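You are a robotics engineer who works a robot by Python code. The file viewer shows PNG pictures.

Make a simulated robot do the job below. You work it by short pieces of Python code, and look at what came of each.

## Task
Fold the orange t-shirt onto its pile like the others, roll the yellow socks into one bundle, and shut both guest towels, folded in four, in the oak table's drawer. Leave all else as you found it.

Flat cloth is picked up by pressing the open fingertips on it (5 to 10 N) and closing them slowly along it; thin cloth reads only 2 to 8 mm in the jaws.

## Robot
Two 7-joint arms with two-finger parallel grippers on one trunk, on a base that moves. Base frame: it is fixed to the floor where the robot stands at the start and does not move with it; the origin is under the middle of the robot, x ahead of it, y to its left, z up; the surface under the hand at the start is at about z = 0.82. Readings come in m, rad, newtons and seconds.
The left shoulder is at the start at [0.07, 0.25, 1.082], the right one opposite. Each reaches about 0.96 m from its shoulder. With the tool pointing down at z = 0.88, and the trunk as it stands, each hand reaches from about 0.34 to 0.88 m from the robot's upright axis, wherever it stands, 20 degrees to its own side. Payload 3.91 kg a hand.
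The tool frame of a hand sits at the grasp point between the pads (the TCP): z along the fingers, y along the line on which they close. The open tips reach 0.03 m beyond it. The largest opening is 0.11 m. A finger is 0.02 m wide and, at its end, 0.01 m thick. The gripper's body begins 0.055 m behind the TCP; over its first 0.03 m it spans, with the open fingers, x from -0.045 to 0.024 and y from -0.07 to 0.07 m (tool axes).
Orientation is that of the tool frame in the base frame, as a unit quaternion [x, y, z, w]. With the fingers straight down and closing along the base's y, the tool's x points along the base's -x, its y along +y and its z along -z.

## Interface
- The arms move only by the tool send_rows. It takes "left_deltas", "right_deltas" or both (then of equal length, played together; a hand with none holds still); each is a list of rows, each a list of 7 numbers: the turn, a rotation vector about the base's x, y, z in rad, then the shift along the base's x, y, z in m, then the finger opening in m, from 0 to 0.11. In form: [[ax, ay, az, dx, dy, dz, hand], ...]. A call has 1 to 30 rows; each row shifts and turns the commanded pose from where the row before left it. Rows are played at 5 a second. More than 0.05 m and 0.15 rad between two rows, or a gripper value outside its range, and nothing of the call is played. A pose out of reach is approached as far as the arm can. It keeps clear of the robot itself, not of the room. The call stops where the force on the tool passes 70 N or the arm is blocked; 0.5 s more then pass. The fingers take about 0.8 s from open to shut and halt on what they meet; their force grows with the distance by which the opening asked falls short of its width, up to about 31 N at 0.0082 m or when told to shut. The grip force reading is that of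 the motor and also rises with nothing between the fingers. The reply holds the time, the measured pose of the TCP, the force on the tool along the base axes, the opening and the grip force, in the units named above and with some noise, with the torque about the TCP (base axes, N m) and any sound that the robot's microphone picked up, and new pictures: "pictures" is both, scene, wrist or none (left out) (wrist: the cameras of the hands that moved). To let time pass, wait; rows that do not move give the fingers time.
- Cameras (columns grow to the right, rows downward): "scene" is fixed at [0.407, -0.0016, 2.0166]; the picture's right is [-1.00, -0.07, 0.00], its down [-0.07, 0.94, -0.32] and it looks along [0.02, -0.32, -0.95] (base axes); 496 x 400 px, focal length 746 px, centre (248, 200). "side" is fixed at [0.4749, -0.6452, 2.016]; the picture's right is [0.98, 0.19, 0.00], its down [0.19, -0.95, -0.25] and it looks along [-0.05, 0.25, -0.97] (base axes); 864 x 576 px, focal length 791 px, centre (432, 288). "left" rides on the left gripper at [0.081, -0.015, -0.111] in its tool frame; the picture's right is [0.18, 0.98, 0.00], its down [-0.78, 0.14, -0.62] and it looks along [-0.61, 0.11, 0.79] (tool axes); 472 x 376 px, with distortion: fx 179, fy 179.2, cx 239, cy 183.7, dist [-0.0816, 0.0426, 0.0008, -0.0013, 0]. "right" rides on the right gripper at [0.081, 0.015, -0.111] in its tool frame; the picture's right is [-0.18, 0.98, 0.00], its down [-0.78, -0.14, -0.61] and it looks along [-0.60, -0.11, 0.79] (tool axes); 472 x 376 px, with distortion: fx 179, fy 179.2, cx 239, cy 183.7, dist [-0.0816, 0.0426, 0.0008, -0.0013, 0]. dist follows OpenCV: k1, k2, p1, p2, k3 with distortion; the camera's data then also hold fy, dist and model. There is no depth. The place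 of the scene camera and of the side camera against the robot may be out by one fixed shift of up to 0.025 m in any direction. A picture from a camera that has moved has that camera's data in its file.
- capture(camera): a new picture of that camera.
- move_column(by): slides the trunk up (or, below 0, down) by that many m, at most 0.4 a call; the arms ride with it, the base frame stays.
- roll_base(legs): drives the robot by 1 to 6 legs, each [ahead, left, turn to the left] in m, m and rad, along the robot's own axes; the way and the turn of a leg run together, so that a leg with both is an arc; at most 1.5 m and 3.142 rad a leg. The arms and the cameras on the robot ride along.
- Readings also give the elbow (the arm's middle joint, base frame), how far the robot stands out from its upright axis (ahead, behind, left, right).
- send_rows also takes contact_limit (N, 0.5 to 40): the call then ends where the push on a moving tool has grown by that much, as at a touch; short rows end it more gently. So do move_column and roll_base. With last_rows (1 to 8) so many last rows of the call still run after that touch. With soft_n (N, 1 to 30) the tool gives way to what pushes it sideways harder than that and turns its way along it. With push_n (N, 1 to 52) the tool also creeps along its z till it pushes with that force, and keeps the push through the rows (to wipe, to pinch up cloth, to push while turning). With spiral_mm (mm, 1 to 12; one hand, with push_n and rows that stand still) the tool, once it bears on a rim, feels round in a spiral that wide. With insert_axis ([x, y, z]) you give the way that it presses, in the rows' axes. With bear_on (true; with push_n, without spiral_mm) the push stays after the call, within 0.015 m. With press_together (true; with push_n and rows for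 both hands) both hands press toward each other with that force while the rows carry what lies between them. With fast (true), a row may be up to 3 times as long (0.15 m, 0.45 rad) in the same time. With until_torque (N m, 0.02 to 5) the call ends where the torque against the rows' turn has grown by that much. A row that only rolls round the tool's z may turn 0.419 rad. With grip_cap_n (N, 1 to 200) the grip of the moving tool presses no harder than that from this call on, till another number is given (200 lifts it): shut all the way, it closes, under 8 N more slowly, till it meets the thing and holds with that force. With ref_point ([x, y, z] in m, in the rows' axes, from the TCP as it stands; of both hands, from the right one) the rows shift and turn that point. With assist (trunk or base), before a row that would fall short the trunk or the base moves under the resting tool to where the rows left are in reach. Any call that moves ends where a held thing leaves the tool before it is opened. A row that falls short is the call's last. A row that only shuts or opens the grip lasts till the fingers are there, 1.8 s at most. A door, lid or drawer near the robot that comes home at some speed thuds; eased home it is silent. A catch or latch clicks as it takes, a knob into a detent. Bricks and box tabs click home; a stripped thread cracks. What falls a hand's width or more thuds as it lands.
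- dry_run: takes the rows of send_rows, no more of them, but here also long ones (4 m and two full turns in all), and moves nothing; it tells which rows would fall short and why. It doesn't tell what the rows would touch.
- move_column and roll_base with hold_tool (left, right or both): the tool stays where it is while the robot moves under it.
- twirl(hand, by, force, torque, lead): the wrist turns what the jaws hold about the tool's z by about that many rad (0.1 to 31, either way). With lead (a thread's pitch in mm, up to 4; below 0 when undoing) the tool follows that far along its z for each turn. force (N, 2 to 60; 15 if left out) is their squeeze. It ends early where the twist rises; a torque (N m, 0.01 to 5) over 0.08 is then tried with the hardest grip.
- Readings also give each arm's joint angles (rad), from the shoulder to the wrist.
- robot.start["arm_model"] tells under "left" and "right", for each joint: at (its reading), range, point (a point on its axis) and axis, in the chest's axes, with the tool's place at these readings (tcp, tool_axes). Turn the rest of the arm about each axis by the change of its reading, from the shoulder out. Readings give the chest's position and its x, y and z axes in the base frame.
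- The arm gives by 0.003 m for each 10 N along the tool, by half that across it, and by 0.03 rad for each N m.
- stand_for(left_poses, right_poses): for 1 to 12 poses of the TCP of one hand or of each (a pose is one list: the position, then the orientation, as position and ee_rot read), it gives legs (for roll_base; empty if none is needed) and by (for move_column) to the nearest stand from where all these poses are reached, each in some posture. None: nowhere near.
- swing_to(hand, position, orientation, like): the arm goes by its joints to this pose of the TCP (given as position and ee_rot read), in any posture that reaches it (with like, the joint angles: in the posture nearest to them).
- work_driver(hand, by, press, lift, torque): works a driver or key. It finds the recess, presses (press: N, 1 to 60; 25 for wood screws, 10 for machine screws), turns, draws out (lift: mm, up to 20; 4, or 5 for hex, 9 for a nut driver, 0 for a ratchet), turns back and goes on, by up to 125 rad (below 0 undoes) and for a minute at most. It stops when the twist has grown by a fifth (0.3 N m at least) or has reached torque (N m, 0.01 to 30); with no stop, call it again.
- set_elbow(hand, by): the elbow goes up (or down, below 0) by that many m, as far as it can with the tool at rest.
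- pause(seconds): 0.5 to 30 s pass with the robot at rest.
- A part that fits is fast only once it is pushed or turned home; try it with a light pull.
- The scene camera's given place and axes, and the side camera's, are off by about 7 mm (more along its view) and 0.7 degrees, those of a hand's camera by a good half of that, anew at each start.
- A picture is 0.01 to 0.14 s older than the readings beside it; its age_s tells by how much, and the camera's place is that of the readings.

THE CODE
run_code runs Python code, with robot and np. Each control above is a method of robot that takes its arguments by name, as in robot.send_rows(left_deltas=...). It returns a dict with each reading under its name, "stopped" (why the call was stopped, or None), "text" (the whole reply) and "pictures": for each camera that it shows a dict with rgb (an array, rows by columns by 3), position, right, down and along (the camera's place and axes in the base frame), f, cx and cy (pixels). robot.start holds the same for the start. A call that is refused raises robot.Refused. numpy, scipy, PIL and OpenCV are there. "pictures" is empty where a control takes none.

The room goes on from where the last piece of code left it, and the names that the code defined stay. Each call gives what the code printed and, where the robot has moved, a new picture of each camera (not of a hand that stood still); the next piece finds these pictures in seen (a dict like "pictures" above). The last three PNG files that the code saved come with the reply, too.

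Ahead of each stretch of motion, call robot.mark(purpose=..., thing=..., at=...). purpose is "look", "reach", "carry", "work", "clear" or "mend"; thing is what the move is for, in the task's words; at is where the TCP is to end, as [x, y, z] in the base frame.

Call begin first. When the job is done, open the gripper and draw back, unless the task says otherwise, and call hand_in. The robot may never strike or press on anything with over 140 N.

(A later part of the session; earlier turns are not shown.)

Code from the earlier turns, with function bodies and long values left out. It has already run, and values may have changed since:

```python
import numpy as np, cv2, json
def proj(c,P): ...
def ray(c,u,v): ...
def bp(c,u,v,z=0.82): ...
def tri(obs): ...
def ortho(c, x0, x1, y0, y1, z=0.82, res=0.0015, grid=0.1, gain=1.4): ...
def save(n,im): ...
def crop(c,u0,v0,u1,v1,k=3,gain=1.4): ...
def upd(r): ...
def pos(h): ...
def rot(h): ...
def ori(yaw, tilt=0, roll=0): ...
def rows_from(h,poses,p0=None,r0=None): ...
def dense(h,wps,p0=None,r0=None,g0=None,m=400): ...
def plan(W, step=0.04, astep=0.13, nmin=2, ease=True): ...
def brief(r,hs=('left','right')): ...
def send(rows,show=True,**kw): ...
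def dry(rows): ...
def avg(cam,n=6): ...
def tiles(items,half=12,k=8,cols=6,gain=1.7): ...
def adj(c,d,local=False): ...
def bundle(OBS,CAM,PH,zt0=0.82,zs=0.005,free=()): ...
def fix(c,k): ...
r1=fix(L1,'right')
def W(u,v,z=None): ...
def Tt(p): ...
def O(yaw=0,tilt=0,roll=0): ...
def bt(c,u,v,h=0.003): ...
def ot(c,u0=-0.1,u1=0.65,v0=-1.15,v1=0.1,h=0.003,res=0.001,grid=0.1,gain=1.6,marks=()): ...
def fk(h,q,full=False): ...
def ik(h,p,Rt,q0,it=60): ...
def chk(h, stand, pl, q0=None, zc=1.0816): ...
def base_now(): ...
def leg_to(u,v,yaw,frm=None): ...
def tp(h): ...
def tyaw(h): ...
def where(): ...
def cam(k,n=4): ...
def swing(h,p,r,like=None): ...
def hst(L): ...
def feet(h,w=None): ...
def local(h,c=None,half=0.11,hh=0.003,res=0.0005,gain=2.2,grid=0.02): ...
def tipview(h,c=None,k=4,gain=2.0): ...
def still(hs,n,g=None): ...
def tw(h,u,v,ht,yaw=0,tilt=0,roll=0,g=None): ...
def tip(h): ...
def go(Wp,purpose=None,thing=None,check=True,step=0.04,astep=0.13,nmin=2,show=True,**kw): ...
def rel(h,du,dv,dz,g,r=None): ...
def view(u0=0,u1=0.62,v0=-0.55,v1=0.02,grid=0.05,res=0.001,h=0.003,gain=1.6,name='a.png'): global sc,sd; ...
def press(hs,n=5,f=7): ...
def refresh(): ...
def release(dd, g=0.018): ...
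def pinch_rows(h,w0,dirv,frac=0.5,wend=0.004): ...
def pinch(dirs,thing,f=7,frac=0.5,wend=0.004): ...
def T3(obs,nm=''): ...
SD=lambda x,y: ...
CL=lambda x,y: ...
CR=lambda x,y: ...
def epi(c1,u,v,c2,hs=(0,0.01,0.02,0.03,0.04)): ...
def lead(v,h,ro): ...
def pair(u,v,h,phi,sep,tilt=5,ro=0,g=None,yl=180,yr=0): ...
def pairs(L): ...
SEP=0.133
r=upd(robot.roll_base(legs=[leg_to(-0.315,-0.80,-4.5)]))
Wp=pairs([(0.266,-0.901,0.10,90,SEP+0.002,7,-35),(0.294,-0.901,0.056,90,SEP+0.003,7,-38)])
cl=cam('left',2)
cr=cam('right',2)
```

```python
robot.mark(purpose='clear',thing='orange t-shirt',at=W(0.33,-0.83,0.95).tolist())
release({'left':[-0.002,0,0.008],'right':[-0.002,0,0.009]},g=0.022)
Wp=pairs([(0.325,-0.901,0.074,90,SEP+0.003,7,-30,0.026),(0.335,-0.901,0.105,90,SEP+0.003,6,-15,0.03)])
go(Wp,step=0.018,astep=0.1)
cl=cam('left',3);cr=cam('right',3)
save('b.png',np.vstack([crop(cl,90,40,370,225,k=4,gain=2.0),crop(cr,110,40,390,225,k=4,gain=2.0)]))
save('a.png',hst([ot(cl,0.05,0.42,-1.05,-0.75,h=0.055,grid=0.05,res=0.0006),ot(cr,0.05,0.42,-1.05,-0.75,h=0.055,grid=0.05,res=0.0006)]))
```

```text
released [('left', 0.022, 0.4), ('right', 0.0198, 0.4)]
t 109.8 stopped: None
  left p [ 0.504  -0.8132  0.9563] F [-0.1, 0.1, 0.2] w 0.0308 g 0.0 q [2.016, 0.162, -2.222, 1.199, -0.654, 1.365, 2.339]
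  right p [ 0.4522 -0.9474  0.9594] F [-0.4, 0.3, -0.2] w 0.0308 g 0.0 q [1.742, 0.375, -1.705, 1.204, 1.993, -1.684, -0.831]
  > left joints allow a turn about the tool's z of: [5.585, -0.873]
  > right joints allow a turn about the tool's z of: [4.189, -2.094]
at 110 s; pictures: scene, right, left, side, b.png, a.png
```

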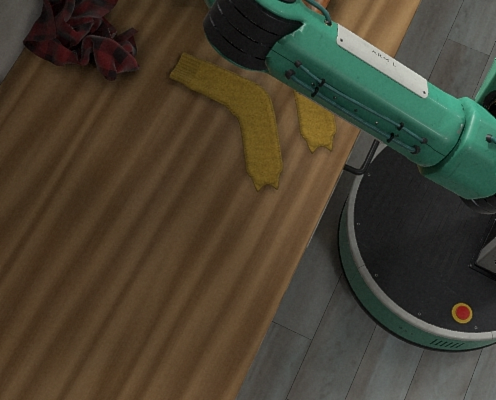

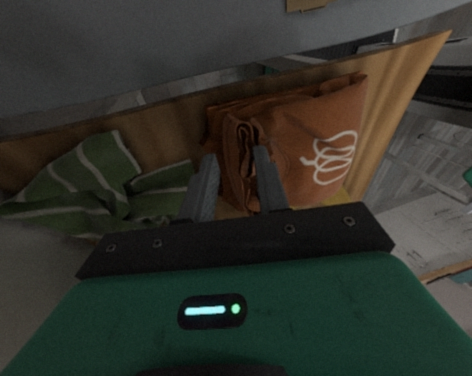

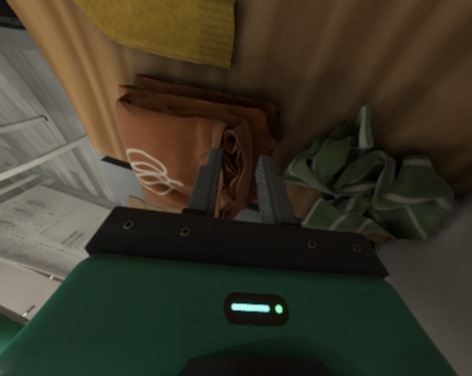

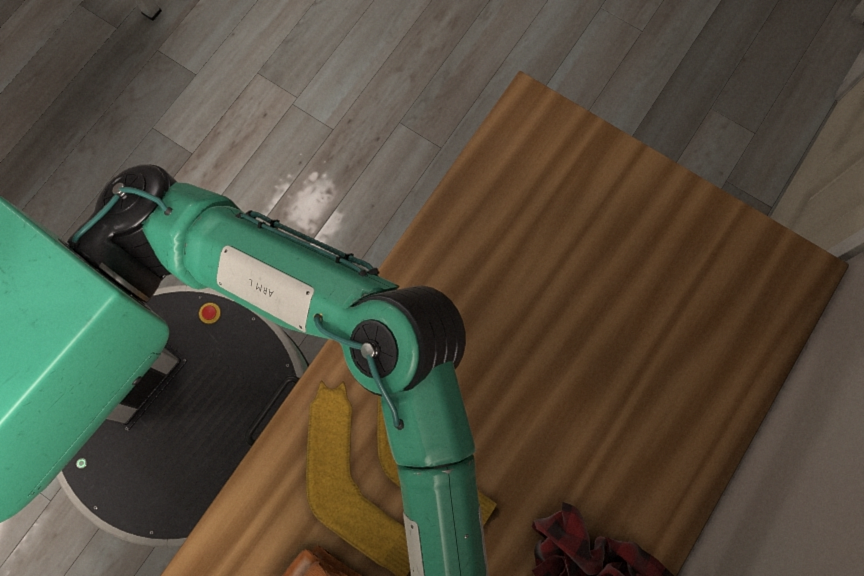

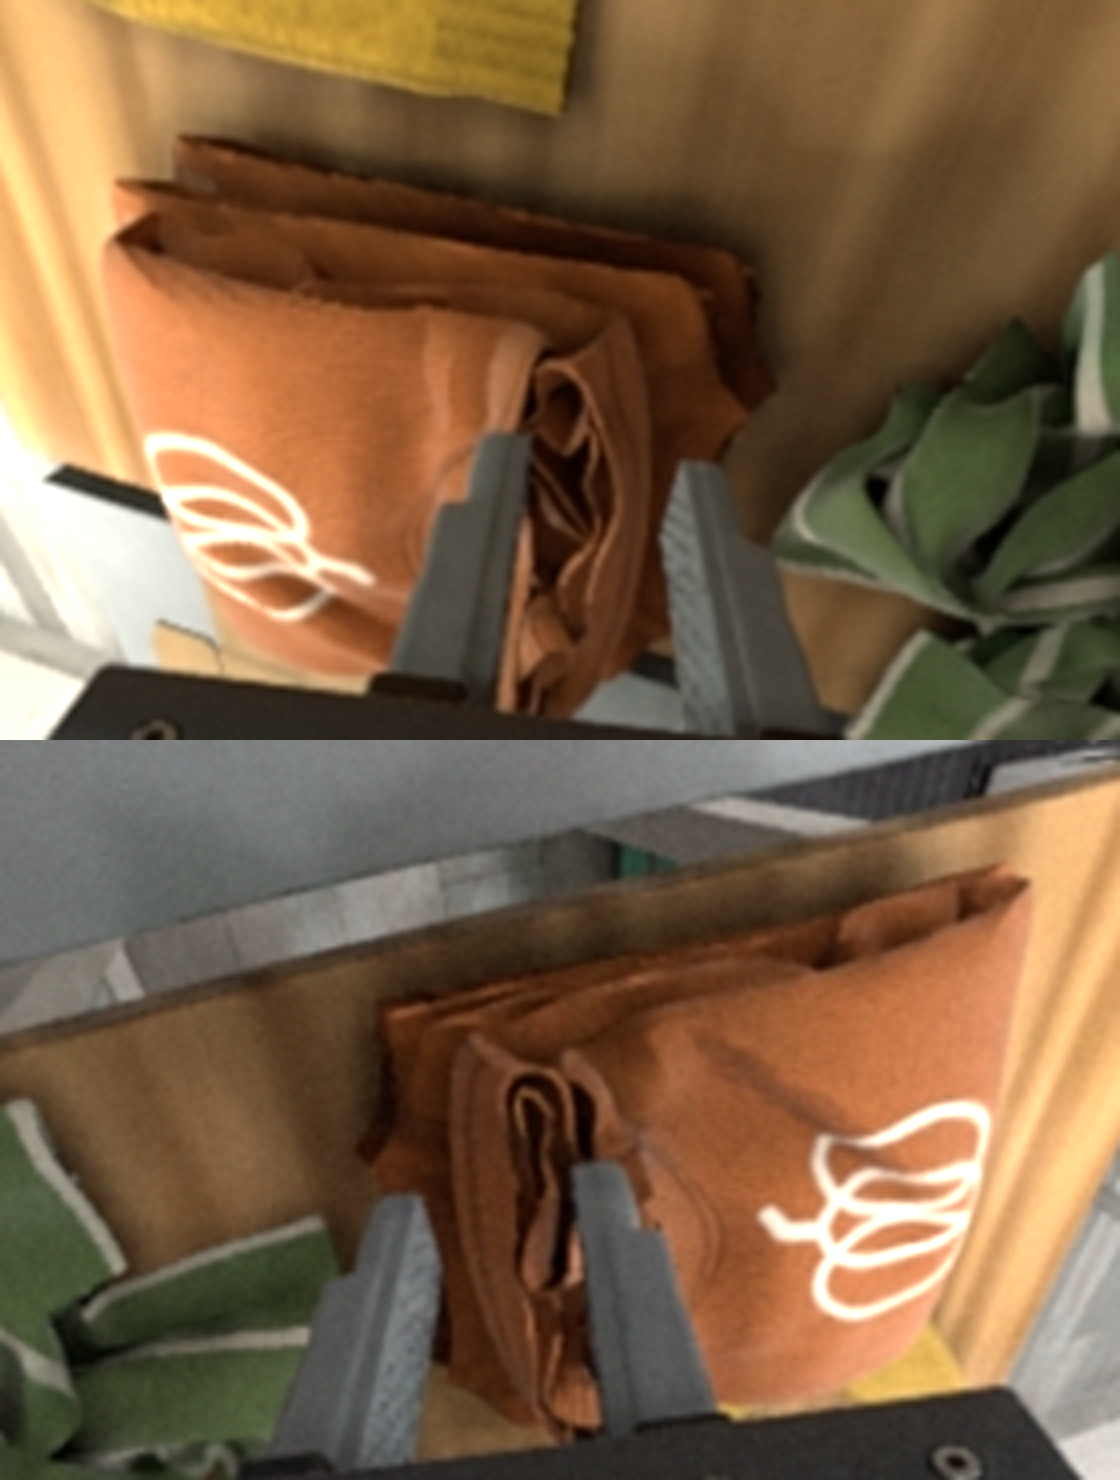

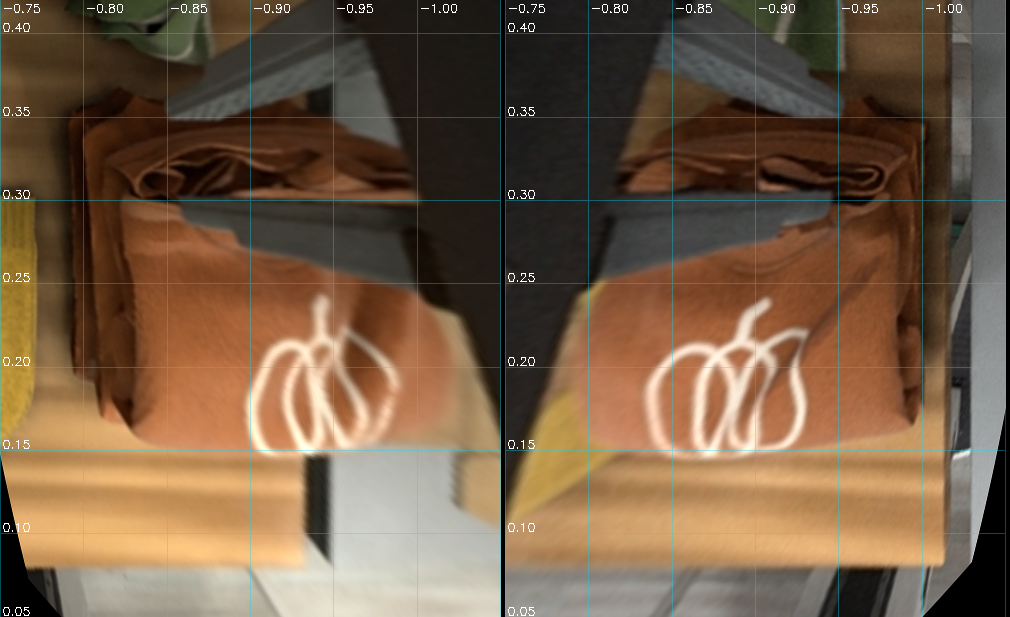

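```python
CL=lambda x,y:(cl,90+x/4,40+y/4); CR=lambda x,y:(cr,110+x/4,40+(y-740)/4)
T3([CL(370,578),CR(765,1213)],'stem')
T3([CL(305,548),CR(828,1222)],'stem base')
T3([CL(152,440),CR(870,1312)],'left lobe bottom?')
T3([CL(595,530),CR(555,1290)],'curl a')
T3([CL(560,590),CR(560,1290)],'curl b')
T3([CL(745,425),CR(530,1420)],'pile neck l?')
# plane sweep between both hand cameras
def sweep(c1,c2,u0,u1,v0,v1,hs,res=0.001,win=13):
    best=None
    for h in hs:
        a=cv2.cvtColor(ot(c1,u0,u1,v0,v1,h=h,res=res,grid=0,gain=1),cv2.COLOR_RGB2GRAY).astype(np.float32)
        b=cv2.cvtColor(ot(c2,u0,u1,v0,v1,h=h,res=res,grid=0,gain=1),cv2.COLOR_RGB2GRAY).astype(np.float32)
        f=lambda x:cv2.blur(x,(win,win))
        n=(f(a*b)-f(a)*f(b))/np.sqrt((f(a*a)-f(a)**2+2)*(f(b*b)-f(b)**2+2))
        if best is None: best=n;H=np.full(n.shape,h)
        else: m=n>best;best=np.where(m,n,best);H=np.where(m,h,H)
    return H,best
save('a.png',hst([np.vstack([ot(c,0.1,0.4,-1.02,-0.78,h=h,grid=0.05,res=0.0007,gain=2) for c in(cl,cr)]) for h in(0.065,0.075,0.085)]))
print(tip('left'),tip('right'))
```

```text
stem [ 0.252 -0.923  0.073] [array([-1. ,  0.1]), array([-1.2, -0.1])]
stem base [ 0.23  -0.914  0.077] [array([-0.6,  0.1]), array([-0.6, -0.1])]
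left lobe bottom? [ 0.203 -0.869  0.088] [array([ 7.5, -1.1]), array([6.1, 1.7])]
curl a [ 0.32  -0.894  0.047] [array([-4.6, -0.7]), array([-4.6,  0.9])]
curl b [ 0.319 -0.909  0.064] [array([-2. , -0.3]), array([-2.1,  0.3])]
pile neck l? [ 0.348 -0.837  0.054] [array([-13.8,  -2.6]), array([-9.3,  3.5])]
[ 0.33382559 -0.83259272  0.10449608] [ 0.33539376 -0.97041409  0.10458404]
at 110 s; pictures: a.png
```

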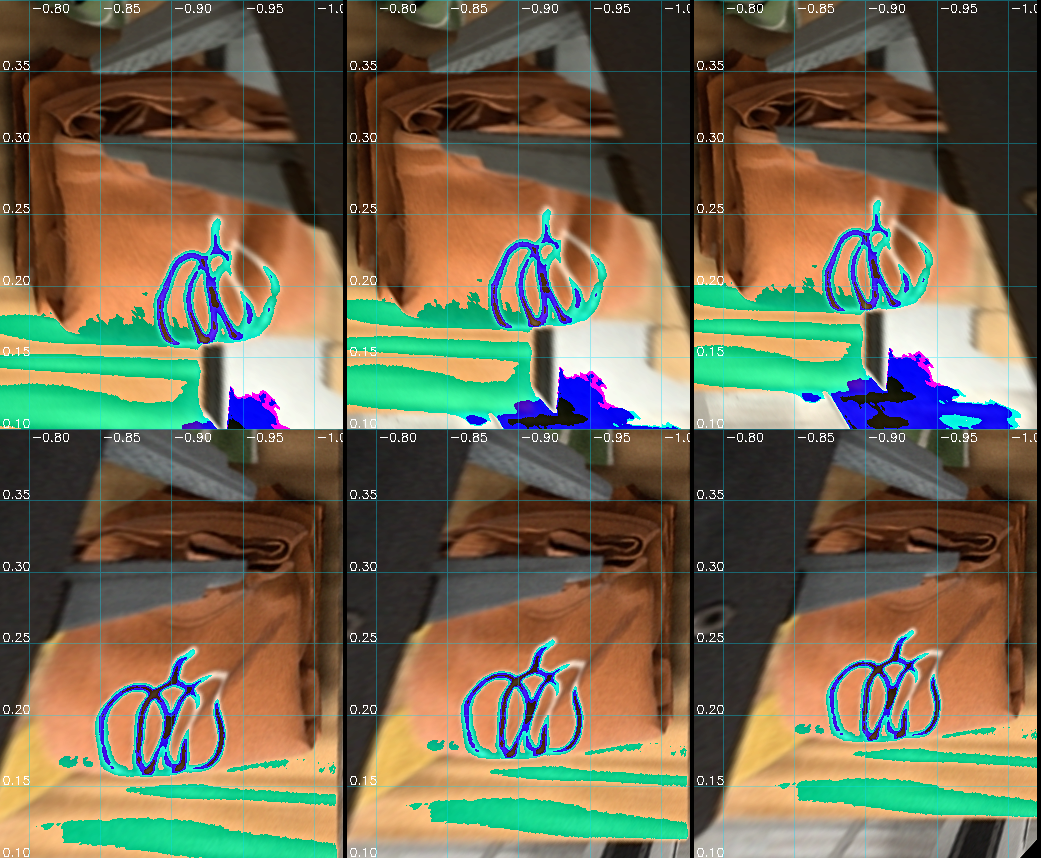

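```python
_ot=ot
def ot(c,*a,gain=1.6,**k): return _ot(c,*a,gain=float(gain),**k)
path=[(0.30,0.105),(0.268,0.095),(0.266,0.070),(0.298,0.063),(0.33,0.057),(0.357,0.054)]
Wp=pairs([(u-0.019,-0.902,h+0.0065,90,0.128,5,-15,0.03) for u,h in path])
go(Wp,'work','orange t-shirt',step=0.016,astep=0.1)
cl=cam('left',3);cr=cam('right',3)
save('b.png',np.vstack([crop(cl,60,60,370,225,k=4,gain=2.0),crop(cr,110,60,420,225,k=4,gain=2.0)]))
```

```text
t 113.2 stopped: None
  left p [ 0.5055 -0.8205  0.9127] F [-0.3, 0.2, 0.2] w 0.03 g 0.0 q [1.93, 0.15, -2.194, 1.18, -0.742, 1.337, 2.377]
  right p [ 0.4556 -0.9431  0.9149] F [-0.6, 0.5, -0.1] w 0.0277 g 0.1 q [1.691, 0.361, -1.735, 1.204, 1.958, -1.628, -0.834]
  > left joints allow a turn about the tool's z of: [5.585, -0.698]
  > right joints allow a turn about the tool's z of: [4.189, -2.094]
at 113 s; pictures: scene, right, left, side, b.png
```

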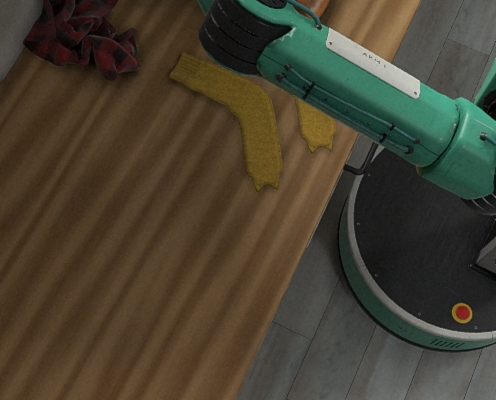

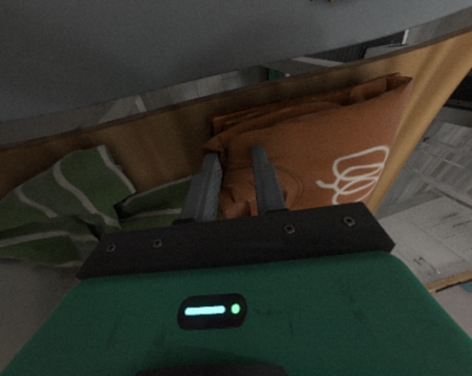

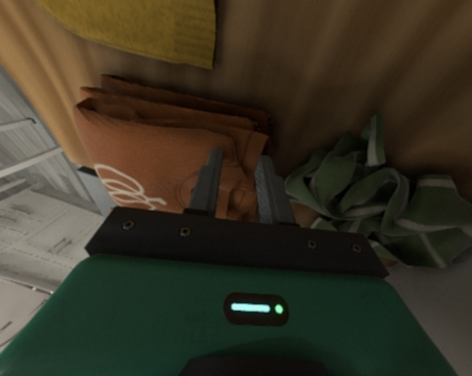

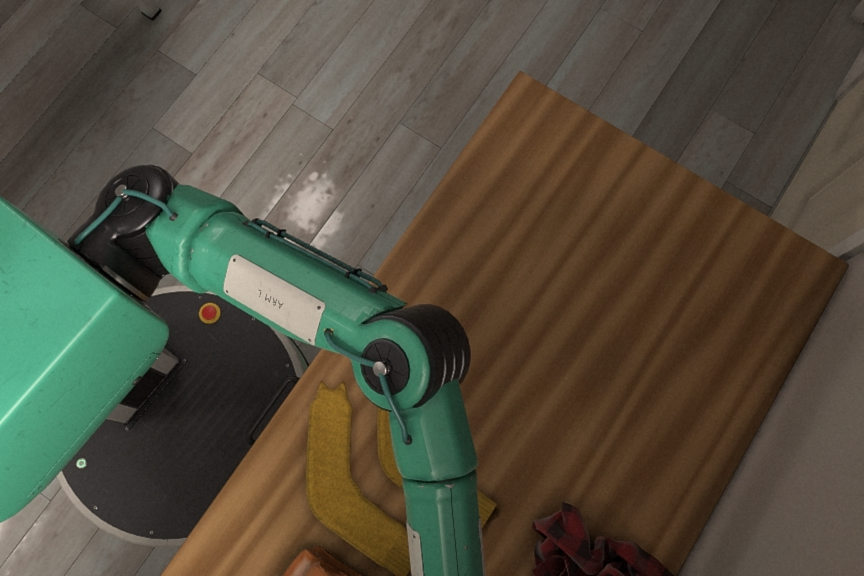

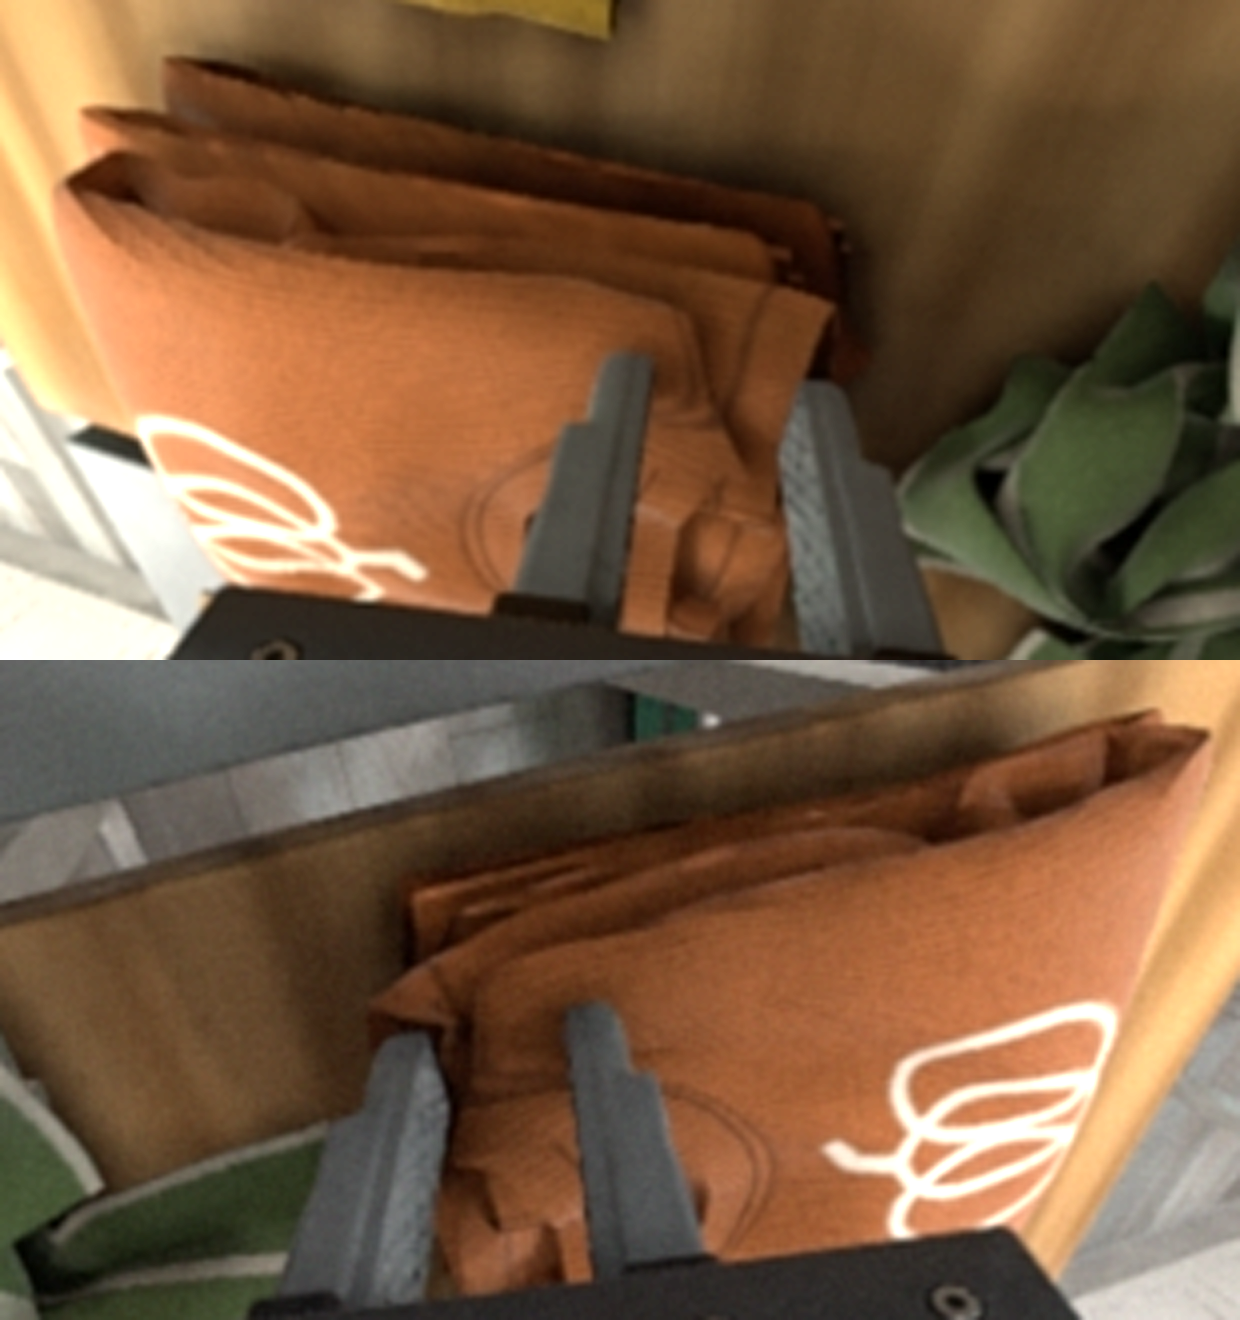

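```python
Wp={'left':[tw('left',0.338,-0.836,0.09,270,5,-12,0.03),tw('left',0.30,-0.80,0.17,262,0,0,0.04)],'right':[tw('right',0.338,-0.966,0.09,90,5,12,0.03),tw('right',0.28,-0.96,0.17,90,0,0,0.04)]}
go(Wp,'clear','orange t-shirt',step=0.03)
cl=cam('left',4);cr=cam('right',4)
save('b.png',np.vstack([crop(cl,90,60,370,225,k=4,gain=2.0),crop(cr,110,60,390,225,k=4,gain=2.0)]))
save('a.png',hst([ot(c,0.1,0.4,-1.03,-0.77,h=0.06,grid=0.05,res=0.0005,gain=2) for c in(cl,cr)]))
```

```text
t 114.9 stopped: None
  left p [ 0.4771 -0.7705  1.0229] F [-0.1, 0.3, -0.3] w 0.0388 g 0.2 q [2.236, 0.276, -2.194, 1.532, -0.881, 1.26, 2.445]
  right p [ 0.3985 -0.9122  1.0259] F [0.0, 0.2, -0.4] w 0.0388 g 0.1 q [1.93, 0.483, -1.721, 1.6, 1.881, -1.581, -0.545]
  > left joints allow a turn about the tool's z of: [5.585, -0.698]
  > right joints allow a turn about the tool's z of: [3.84, -2.443]
at 115 s; pictures: scene, right, left, side, b.png, a.png
```

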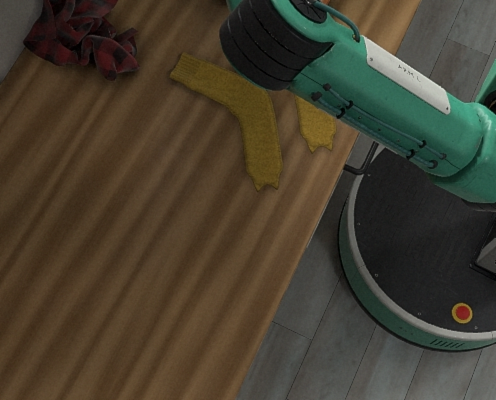

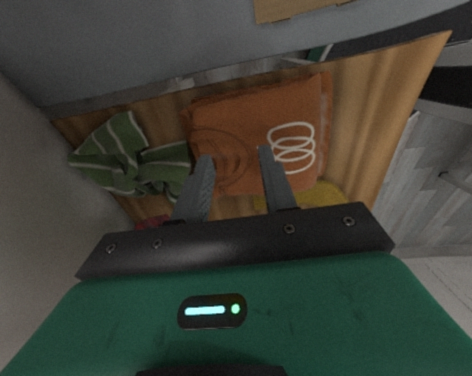

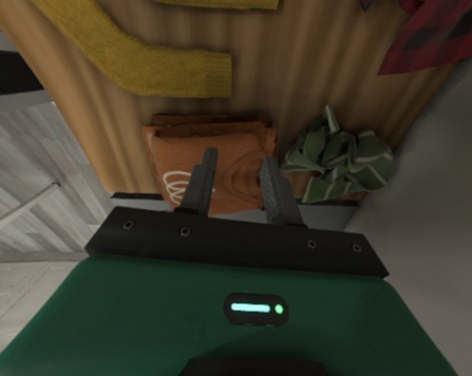

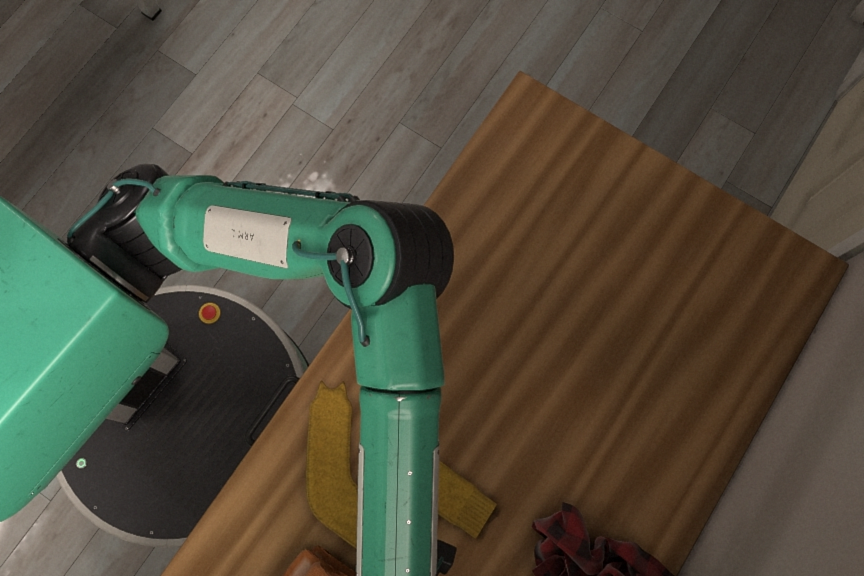

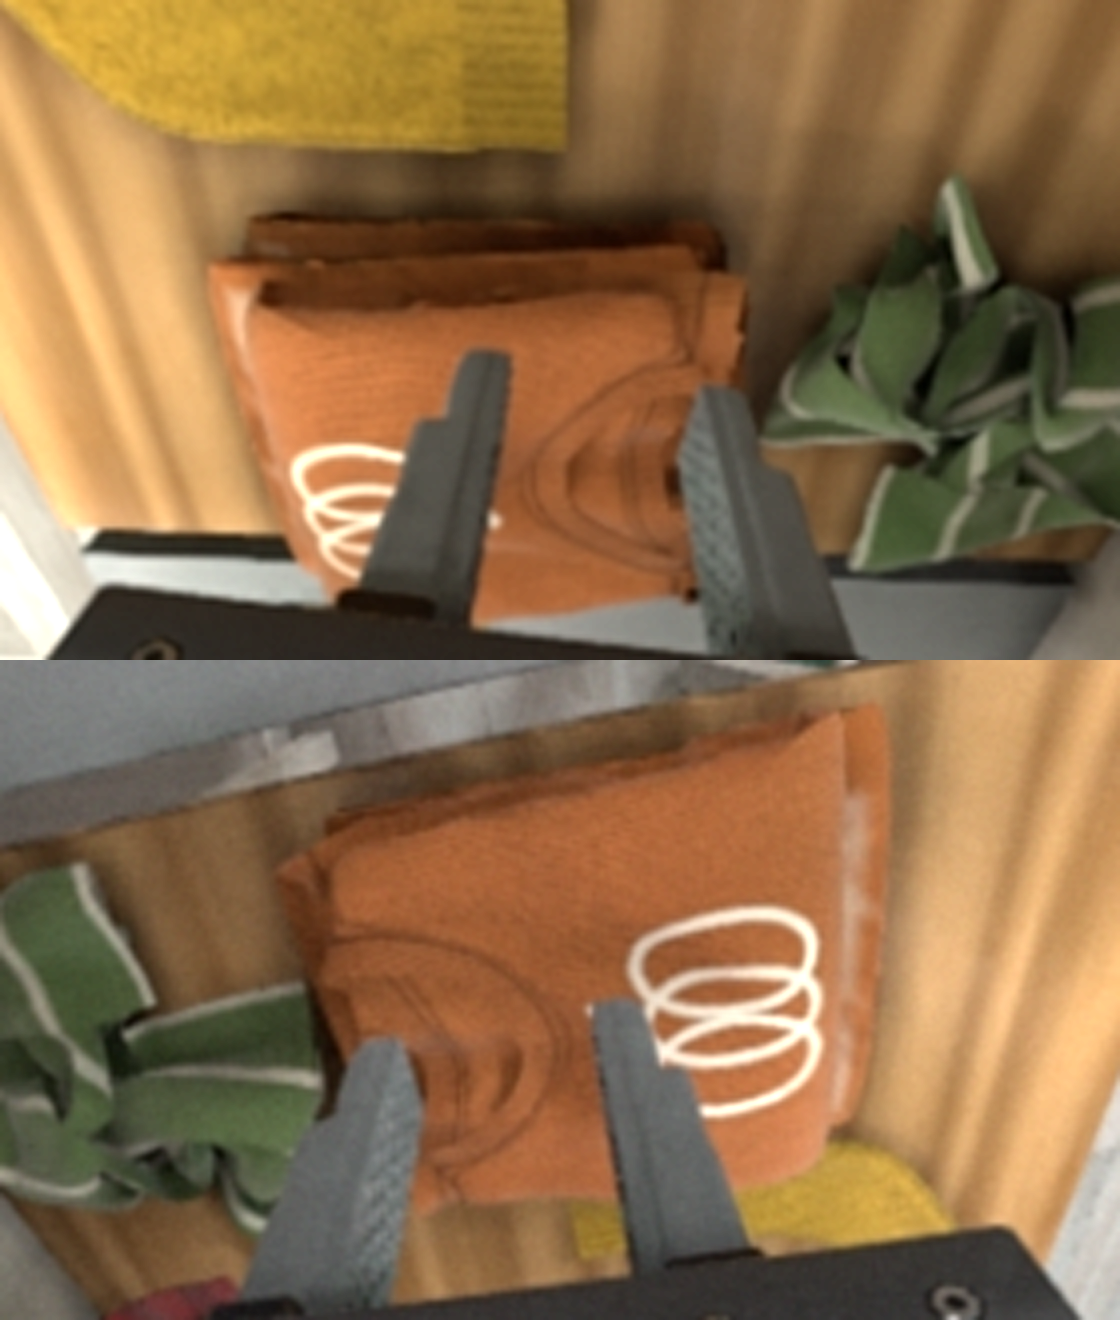

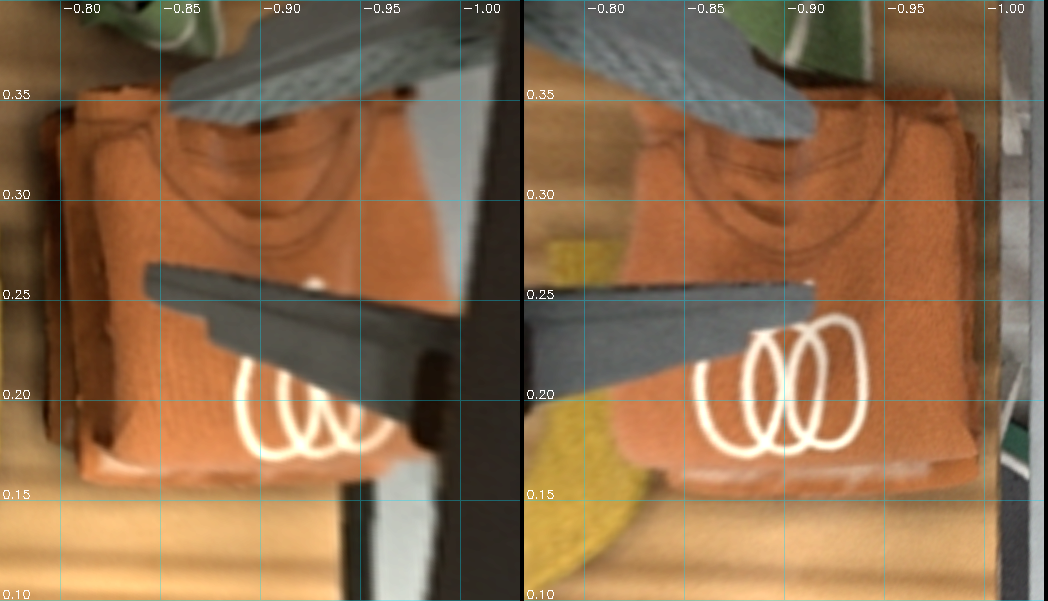

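```python
Wp={'left':[tw('left',0.16,-0.68,0.14,235,0,0,0.04),tw('left',0.075,-0.62,0.10,213,0,0,0.04)],'right':[tw('right',0.215,-0.91,0.12,90,0,0,0.036),tw('right',0.203,-0.903,0.062,90,0,0,0.036)]}
robot.mark(purpose='work',thing='orange t-shirt',at=Wp['right'][-1][0].tolist())
go(Wp,step=0.035)
r=send({'right':[[0,0,0,0,0,-0.005,0.036]]*5},contact_limit=4);print(tip('right'))
```

```text
t 117.9 stopped: None
  left p [ 0.3331 -0.5194  0.9534] F [-0.5, 0.2, -0.1] w 0.0388 g 0.2 q [2.313, 0.946, -2.173, 2.433, -1.278, 1.292, 1.969]
  right p [ 0.3477 -0.8298  0.9186] F [-0.2, 0.5, 0.7] w 0.0357 g 0.1 q [1.817, 0.44, -1.789, 1.864, 1.747, -1.403, -0.262]
  > left joints allow a turn about the tool's z of: [5.061, -1.047]
  > right joints allow a turn about the tool's z of: [3.665, -2.618]
t 119.3 stopped: stopped in row 4 (right hand): the force on the tool changed by as much as was asked; the commanded pose now lies on the row's line, as far along as the tool got
  right p [ 0.3489 -0.8297  0.9109] F [-0.8, 1.0, 3.9] w 0.0357 g 0.1 q [1.801, 0.438, -1.792, 1.862, 1.73, -1.396, -0.26]
  > right joints allow a turn about the tool's z of: [3.316, -2.618]
  > stopped in row 4 (right hand): the force on the tool changed by as much as was asked; the commanded pose now lies on the row's line, as far along as the tool got
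[ 0.20381139 -0.90238592  0.05490054]
at 120 s; pictures: scene, right, left, side
```

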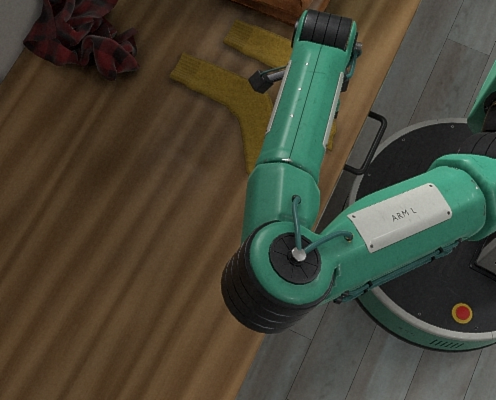

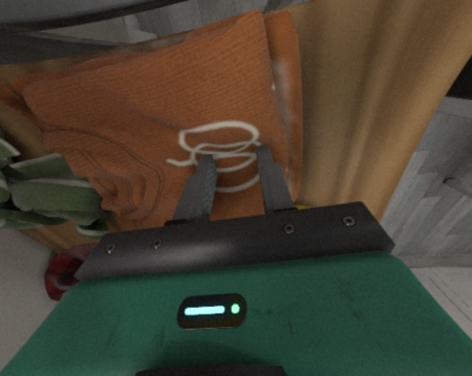

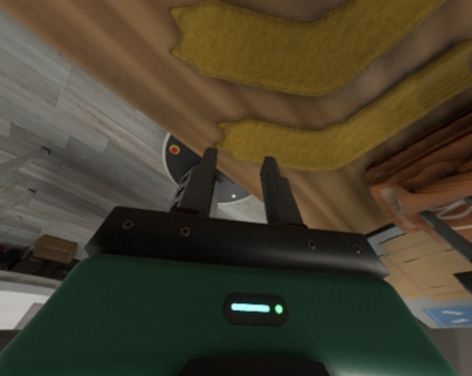

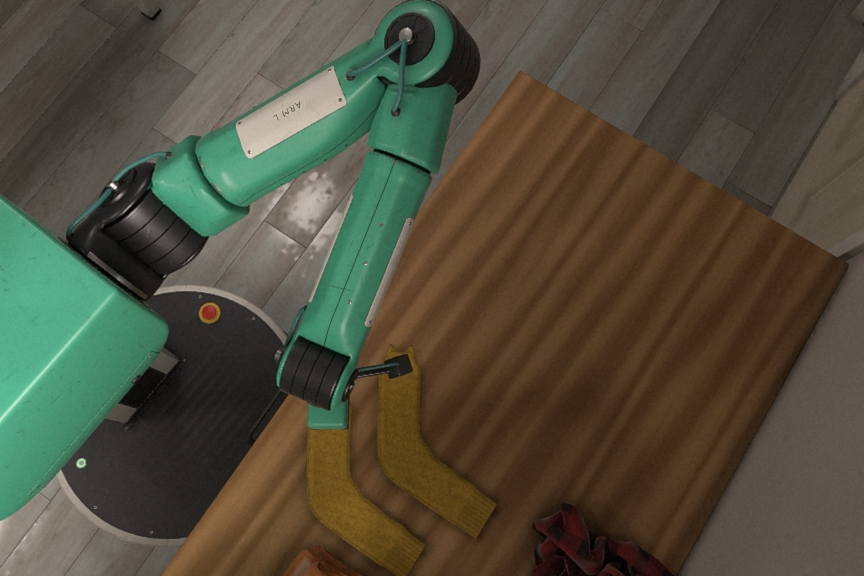

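```python
Wp={'left':[tw('left',0.07,-0.625,0.085,213,0,0,0.038),tw('left',0.064,-0.635,0.05,214,0,0,0.036),tw('left',0.0625,-0.638,0.016,214,0,0,0.036)],
    'right':[tw('right',0.21,-0.885,0.11,90,0,0,0.036),tw('right',0.255,-0.765,0.10,90,0,0,0.036),tw('right',0.261,-0.755,0.016,90,0,0,0.036)]}
rows=plan(Wp,step=0.035);dry(rows)
robot.mark(purpose='reach',thing='yellow socks',at=Wp['right'][-1][0].tolist())
k=3
send({h:v[:k] for h,v in rows.items()},show=False)
cl=cam('left',3);cr=cam('right',3);print(tip('right'))
save('b.png',np.vstack([crop(cl,330,110,472,240,k=5,gain=2.0),crop(cr,200,60,342,190,k=5,gain=2.0)]))
send({h:v[k:] for h,v in rows.items()})
save('a.png',hst([local('left',hh=0.005,gain=1.6),local('right',hh=0.005,gain=1.6)]))
```

```text
9 rows: every row is in reach
[ 0.2163069  -0.86526119  0.1082006 ]
t 123.0 stopped: None
  left p [ 0.3154 -0.5313  0.8693] F [-0.4, -0.1, 0.2] w 0.0357 g 0.0 q [2.04, 0.883, -2.178, 2.473, -1.573, 1.197, 2.171]
  right p [ 0.4557 -0.7142  0.8706] F [-0.4, 0.0, 0.0] w 0.0357 g 0.0 q [1.7, 0.045, -1.794, 1.431, 1.733, -1.372, -0.291]
  > left joints allow a turn about the tool's z of: [5.061, -0.873]
  > right joints allow a turn about the tool's z of: [3.665, -2.618]
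at 123 s; pictures: scene, right, left, side, b.png, a.png
```

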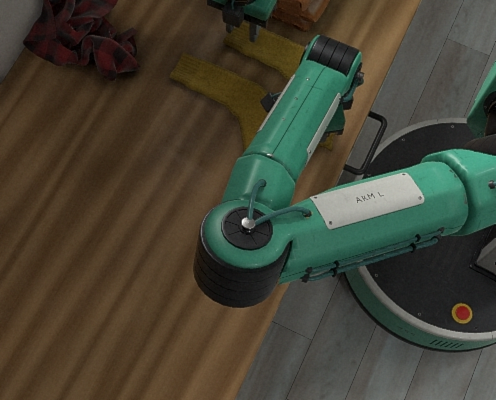

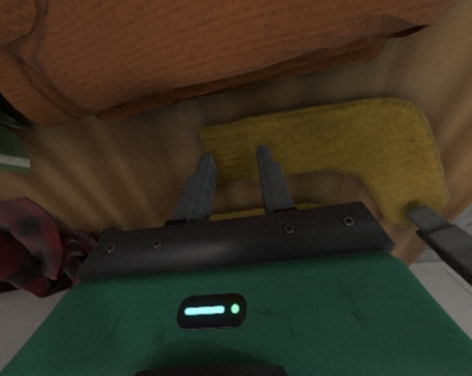

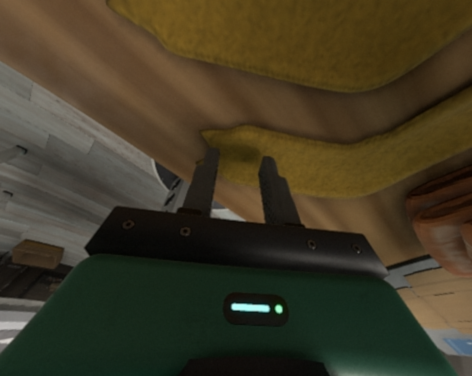

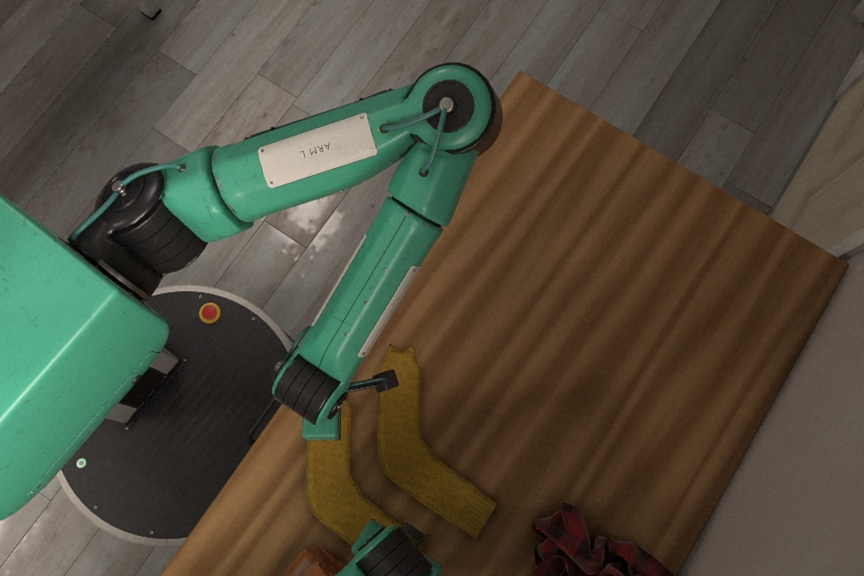

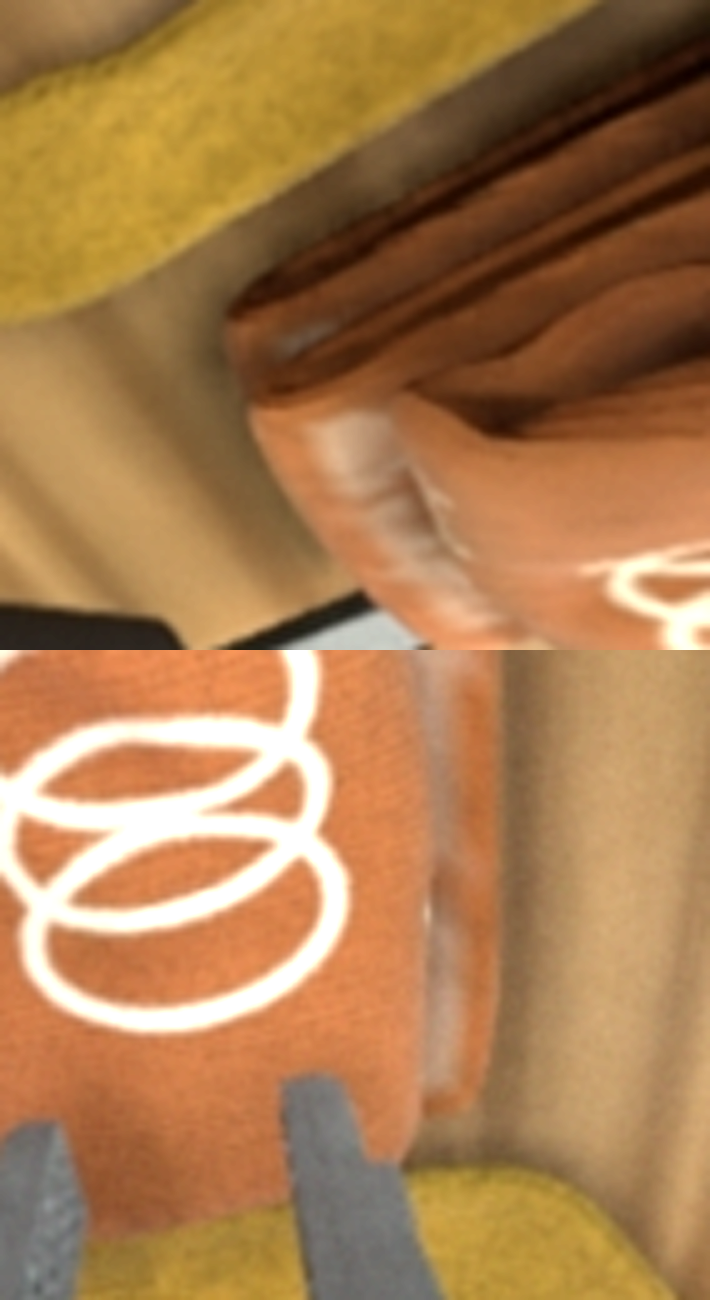

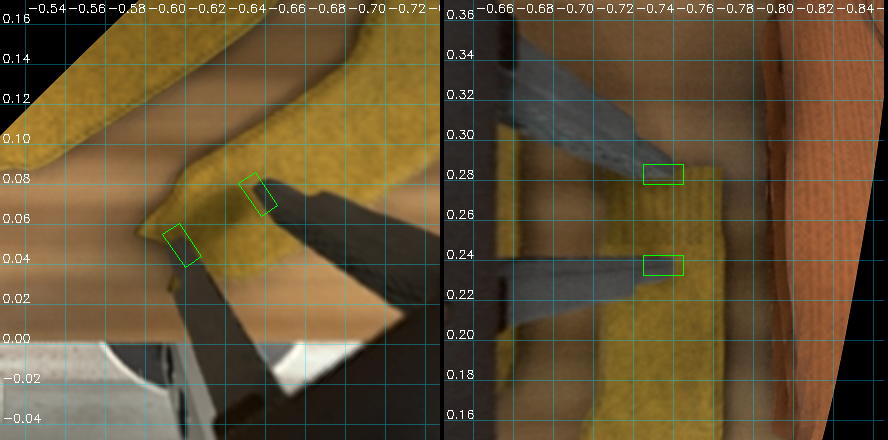

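```python
pinch({'left':[0.56,-0.83],'right':[-1,0]},'yellow socks',f=7,wend=0.008,frac=0.5)
save('b.png',hst([tipview('left'),tipview('right')]))
view(0,0.42,-0.85,-0.42)
```

```text
press [('left', array([ 6.210e-02, -6.379e-01, -5.000e-04]), [-0.7, 0.5, 9.6]), ('right', array([ 0.2602, -0.7552,  0.0014]), [-1.3, -0.7, 5.8])] None
pinch None [('left', array([ 7.050e-02, -6.497e-01, -6.000e-04]), 0.0034, 31.2, [-0.2, 0.1, 8.9]), ('right', array([ 0.247 , -0.7551,  0.0009]), 0.0042, 5.5, [1.2, -0.1, 5.6])]
at 128 s; pictures: scene, right, left, side, b.png, a.png
```

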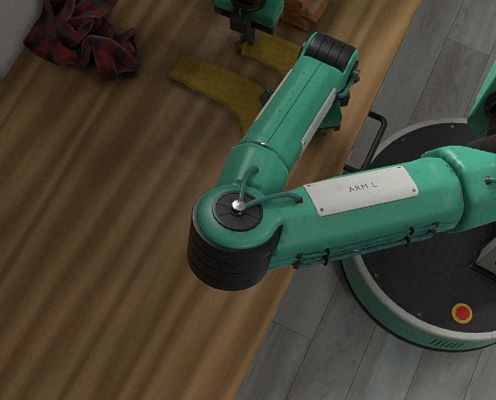

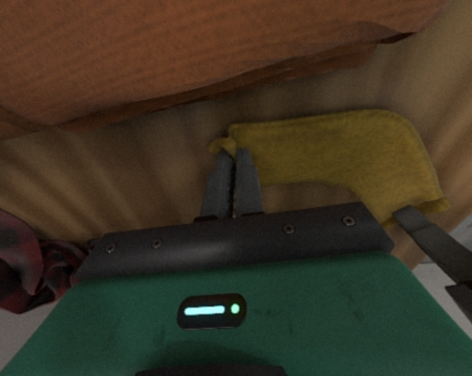

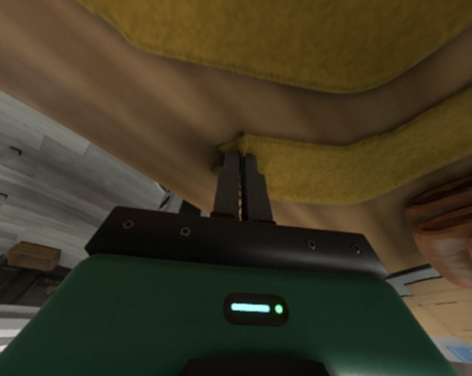

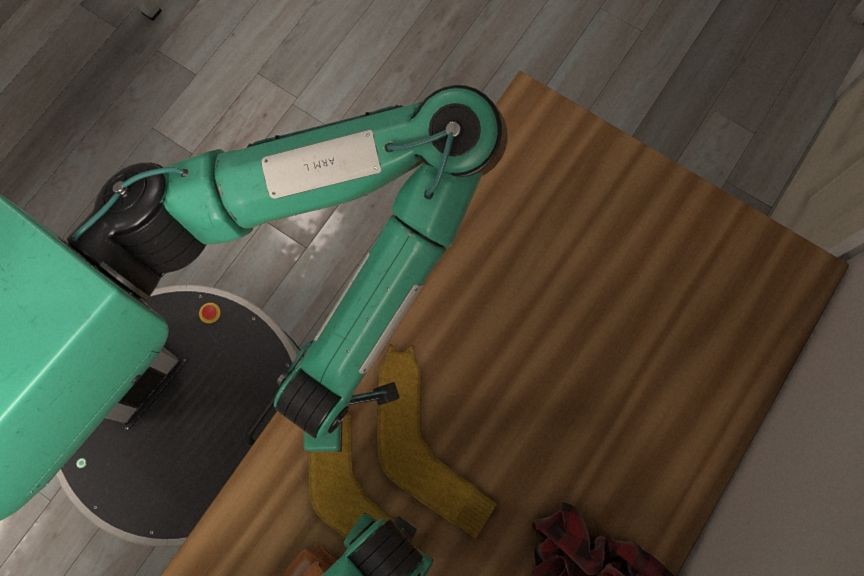

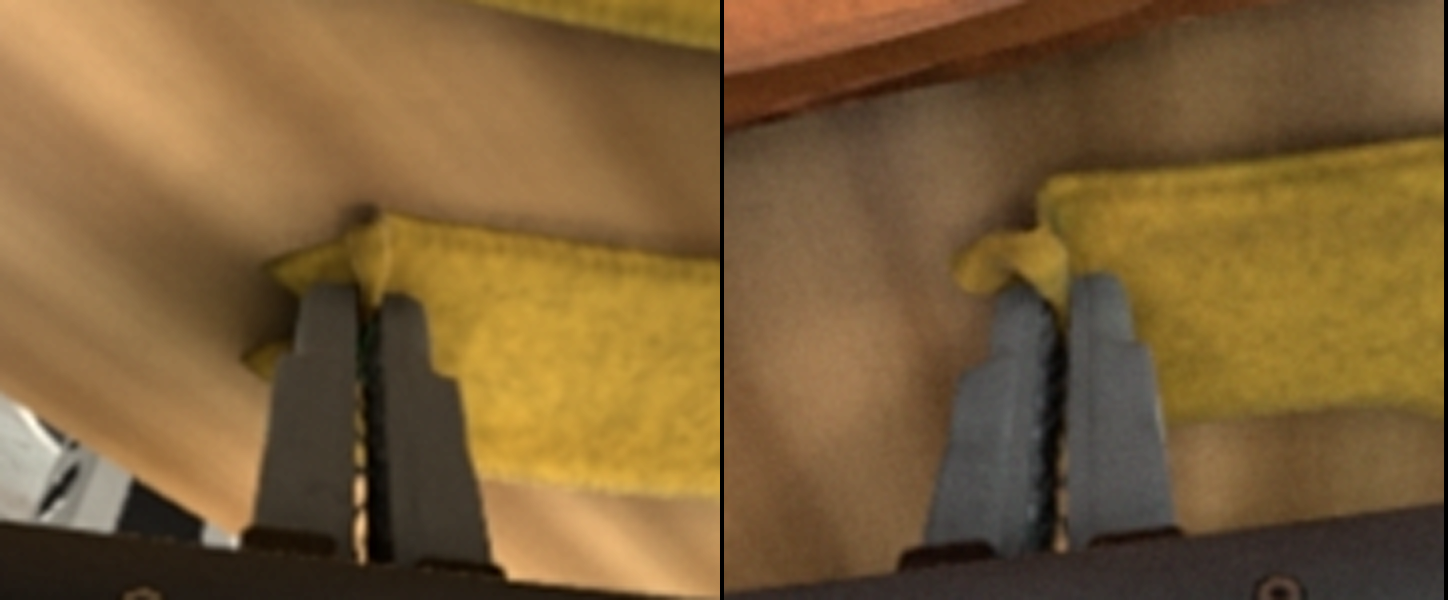

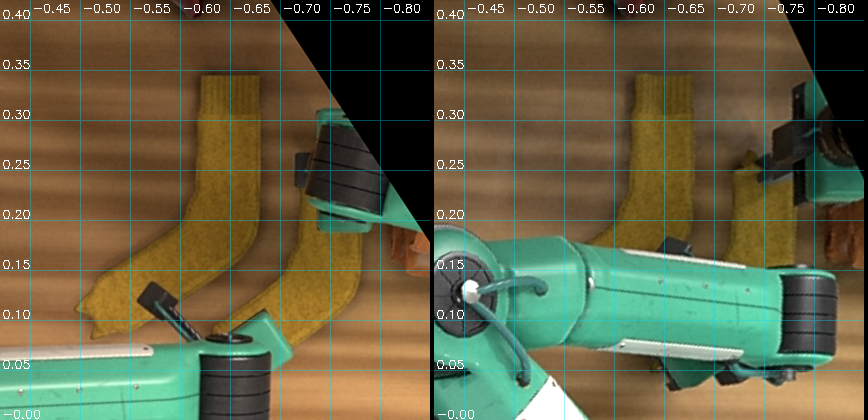

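```python
D=np.array([0.055,0.1045]);tl=tip('left');tr=tip('right')
prof=[(0.05,0.03),(0.35,0.068),(0.68,0.062),(0.9,0.035),(1.0,0.012)]
Wp={'left':[tw('left',*(tl[:2]+D*f),h,214) for f,h in prof],'right':[tw('right',*(tr[:2]+D*f),h,90) for f,h in prof]}
go(Wp,'carry','yellow socks',step=0.02)
view(0,0.42,-0.85,-0.42)
save('b.png',hst([local('left',hh=0.005,gain=1.6),local('right',hh=0.005,gain=1.6)]))
```

```text
t 130.2 stopped: None
  left p [ 0.4078 -0.4684  0.8619] F [-0.7, -0.1, -0.1] w 0.003 g 31.1 q [2.007, 1.162, -2.164, 2.309, -1.574, 1.323, 1.765]
  right p [ 0.5328 -0.6323  0.8646] F [-0.2, 0.3, 0.3] w 0.0042 g 4.5 q [1.634, -0.262, -1.763, 0.97, 1.737, -1.435, -0.429]
  > left joints allow a turn about the tool's z of: [4.712, -1.222]
  > right joints allow a turn about the tool's z of: [3.491, -2.443]
at 130 s; pictures: scene, right, left, side, a.png, b.png
```

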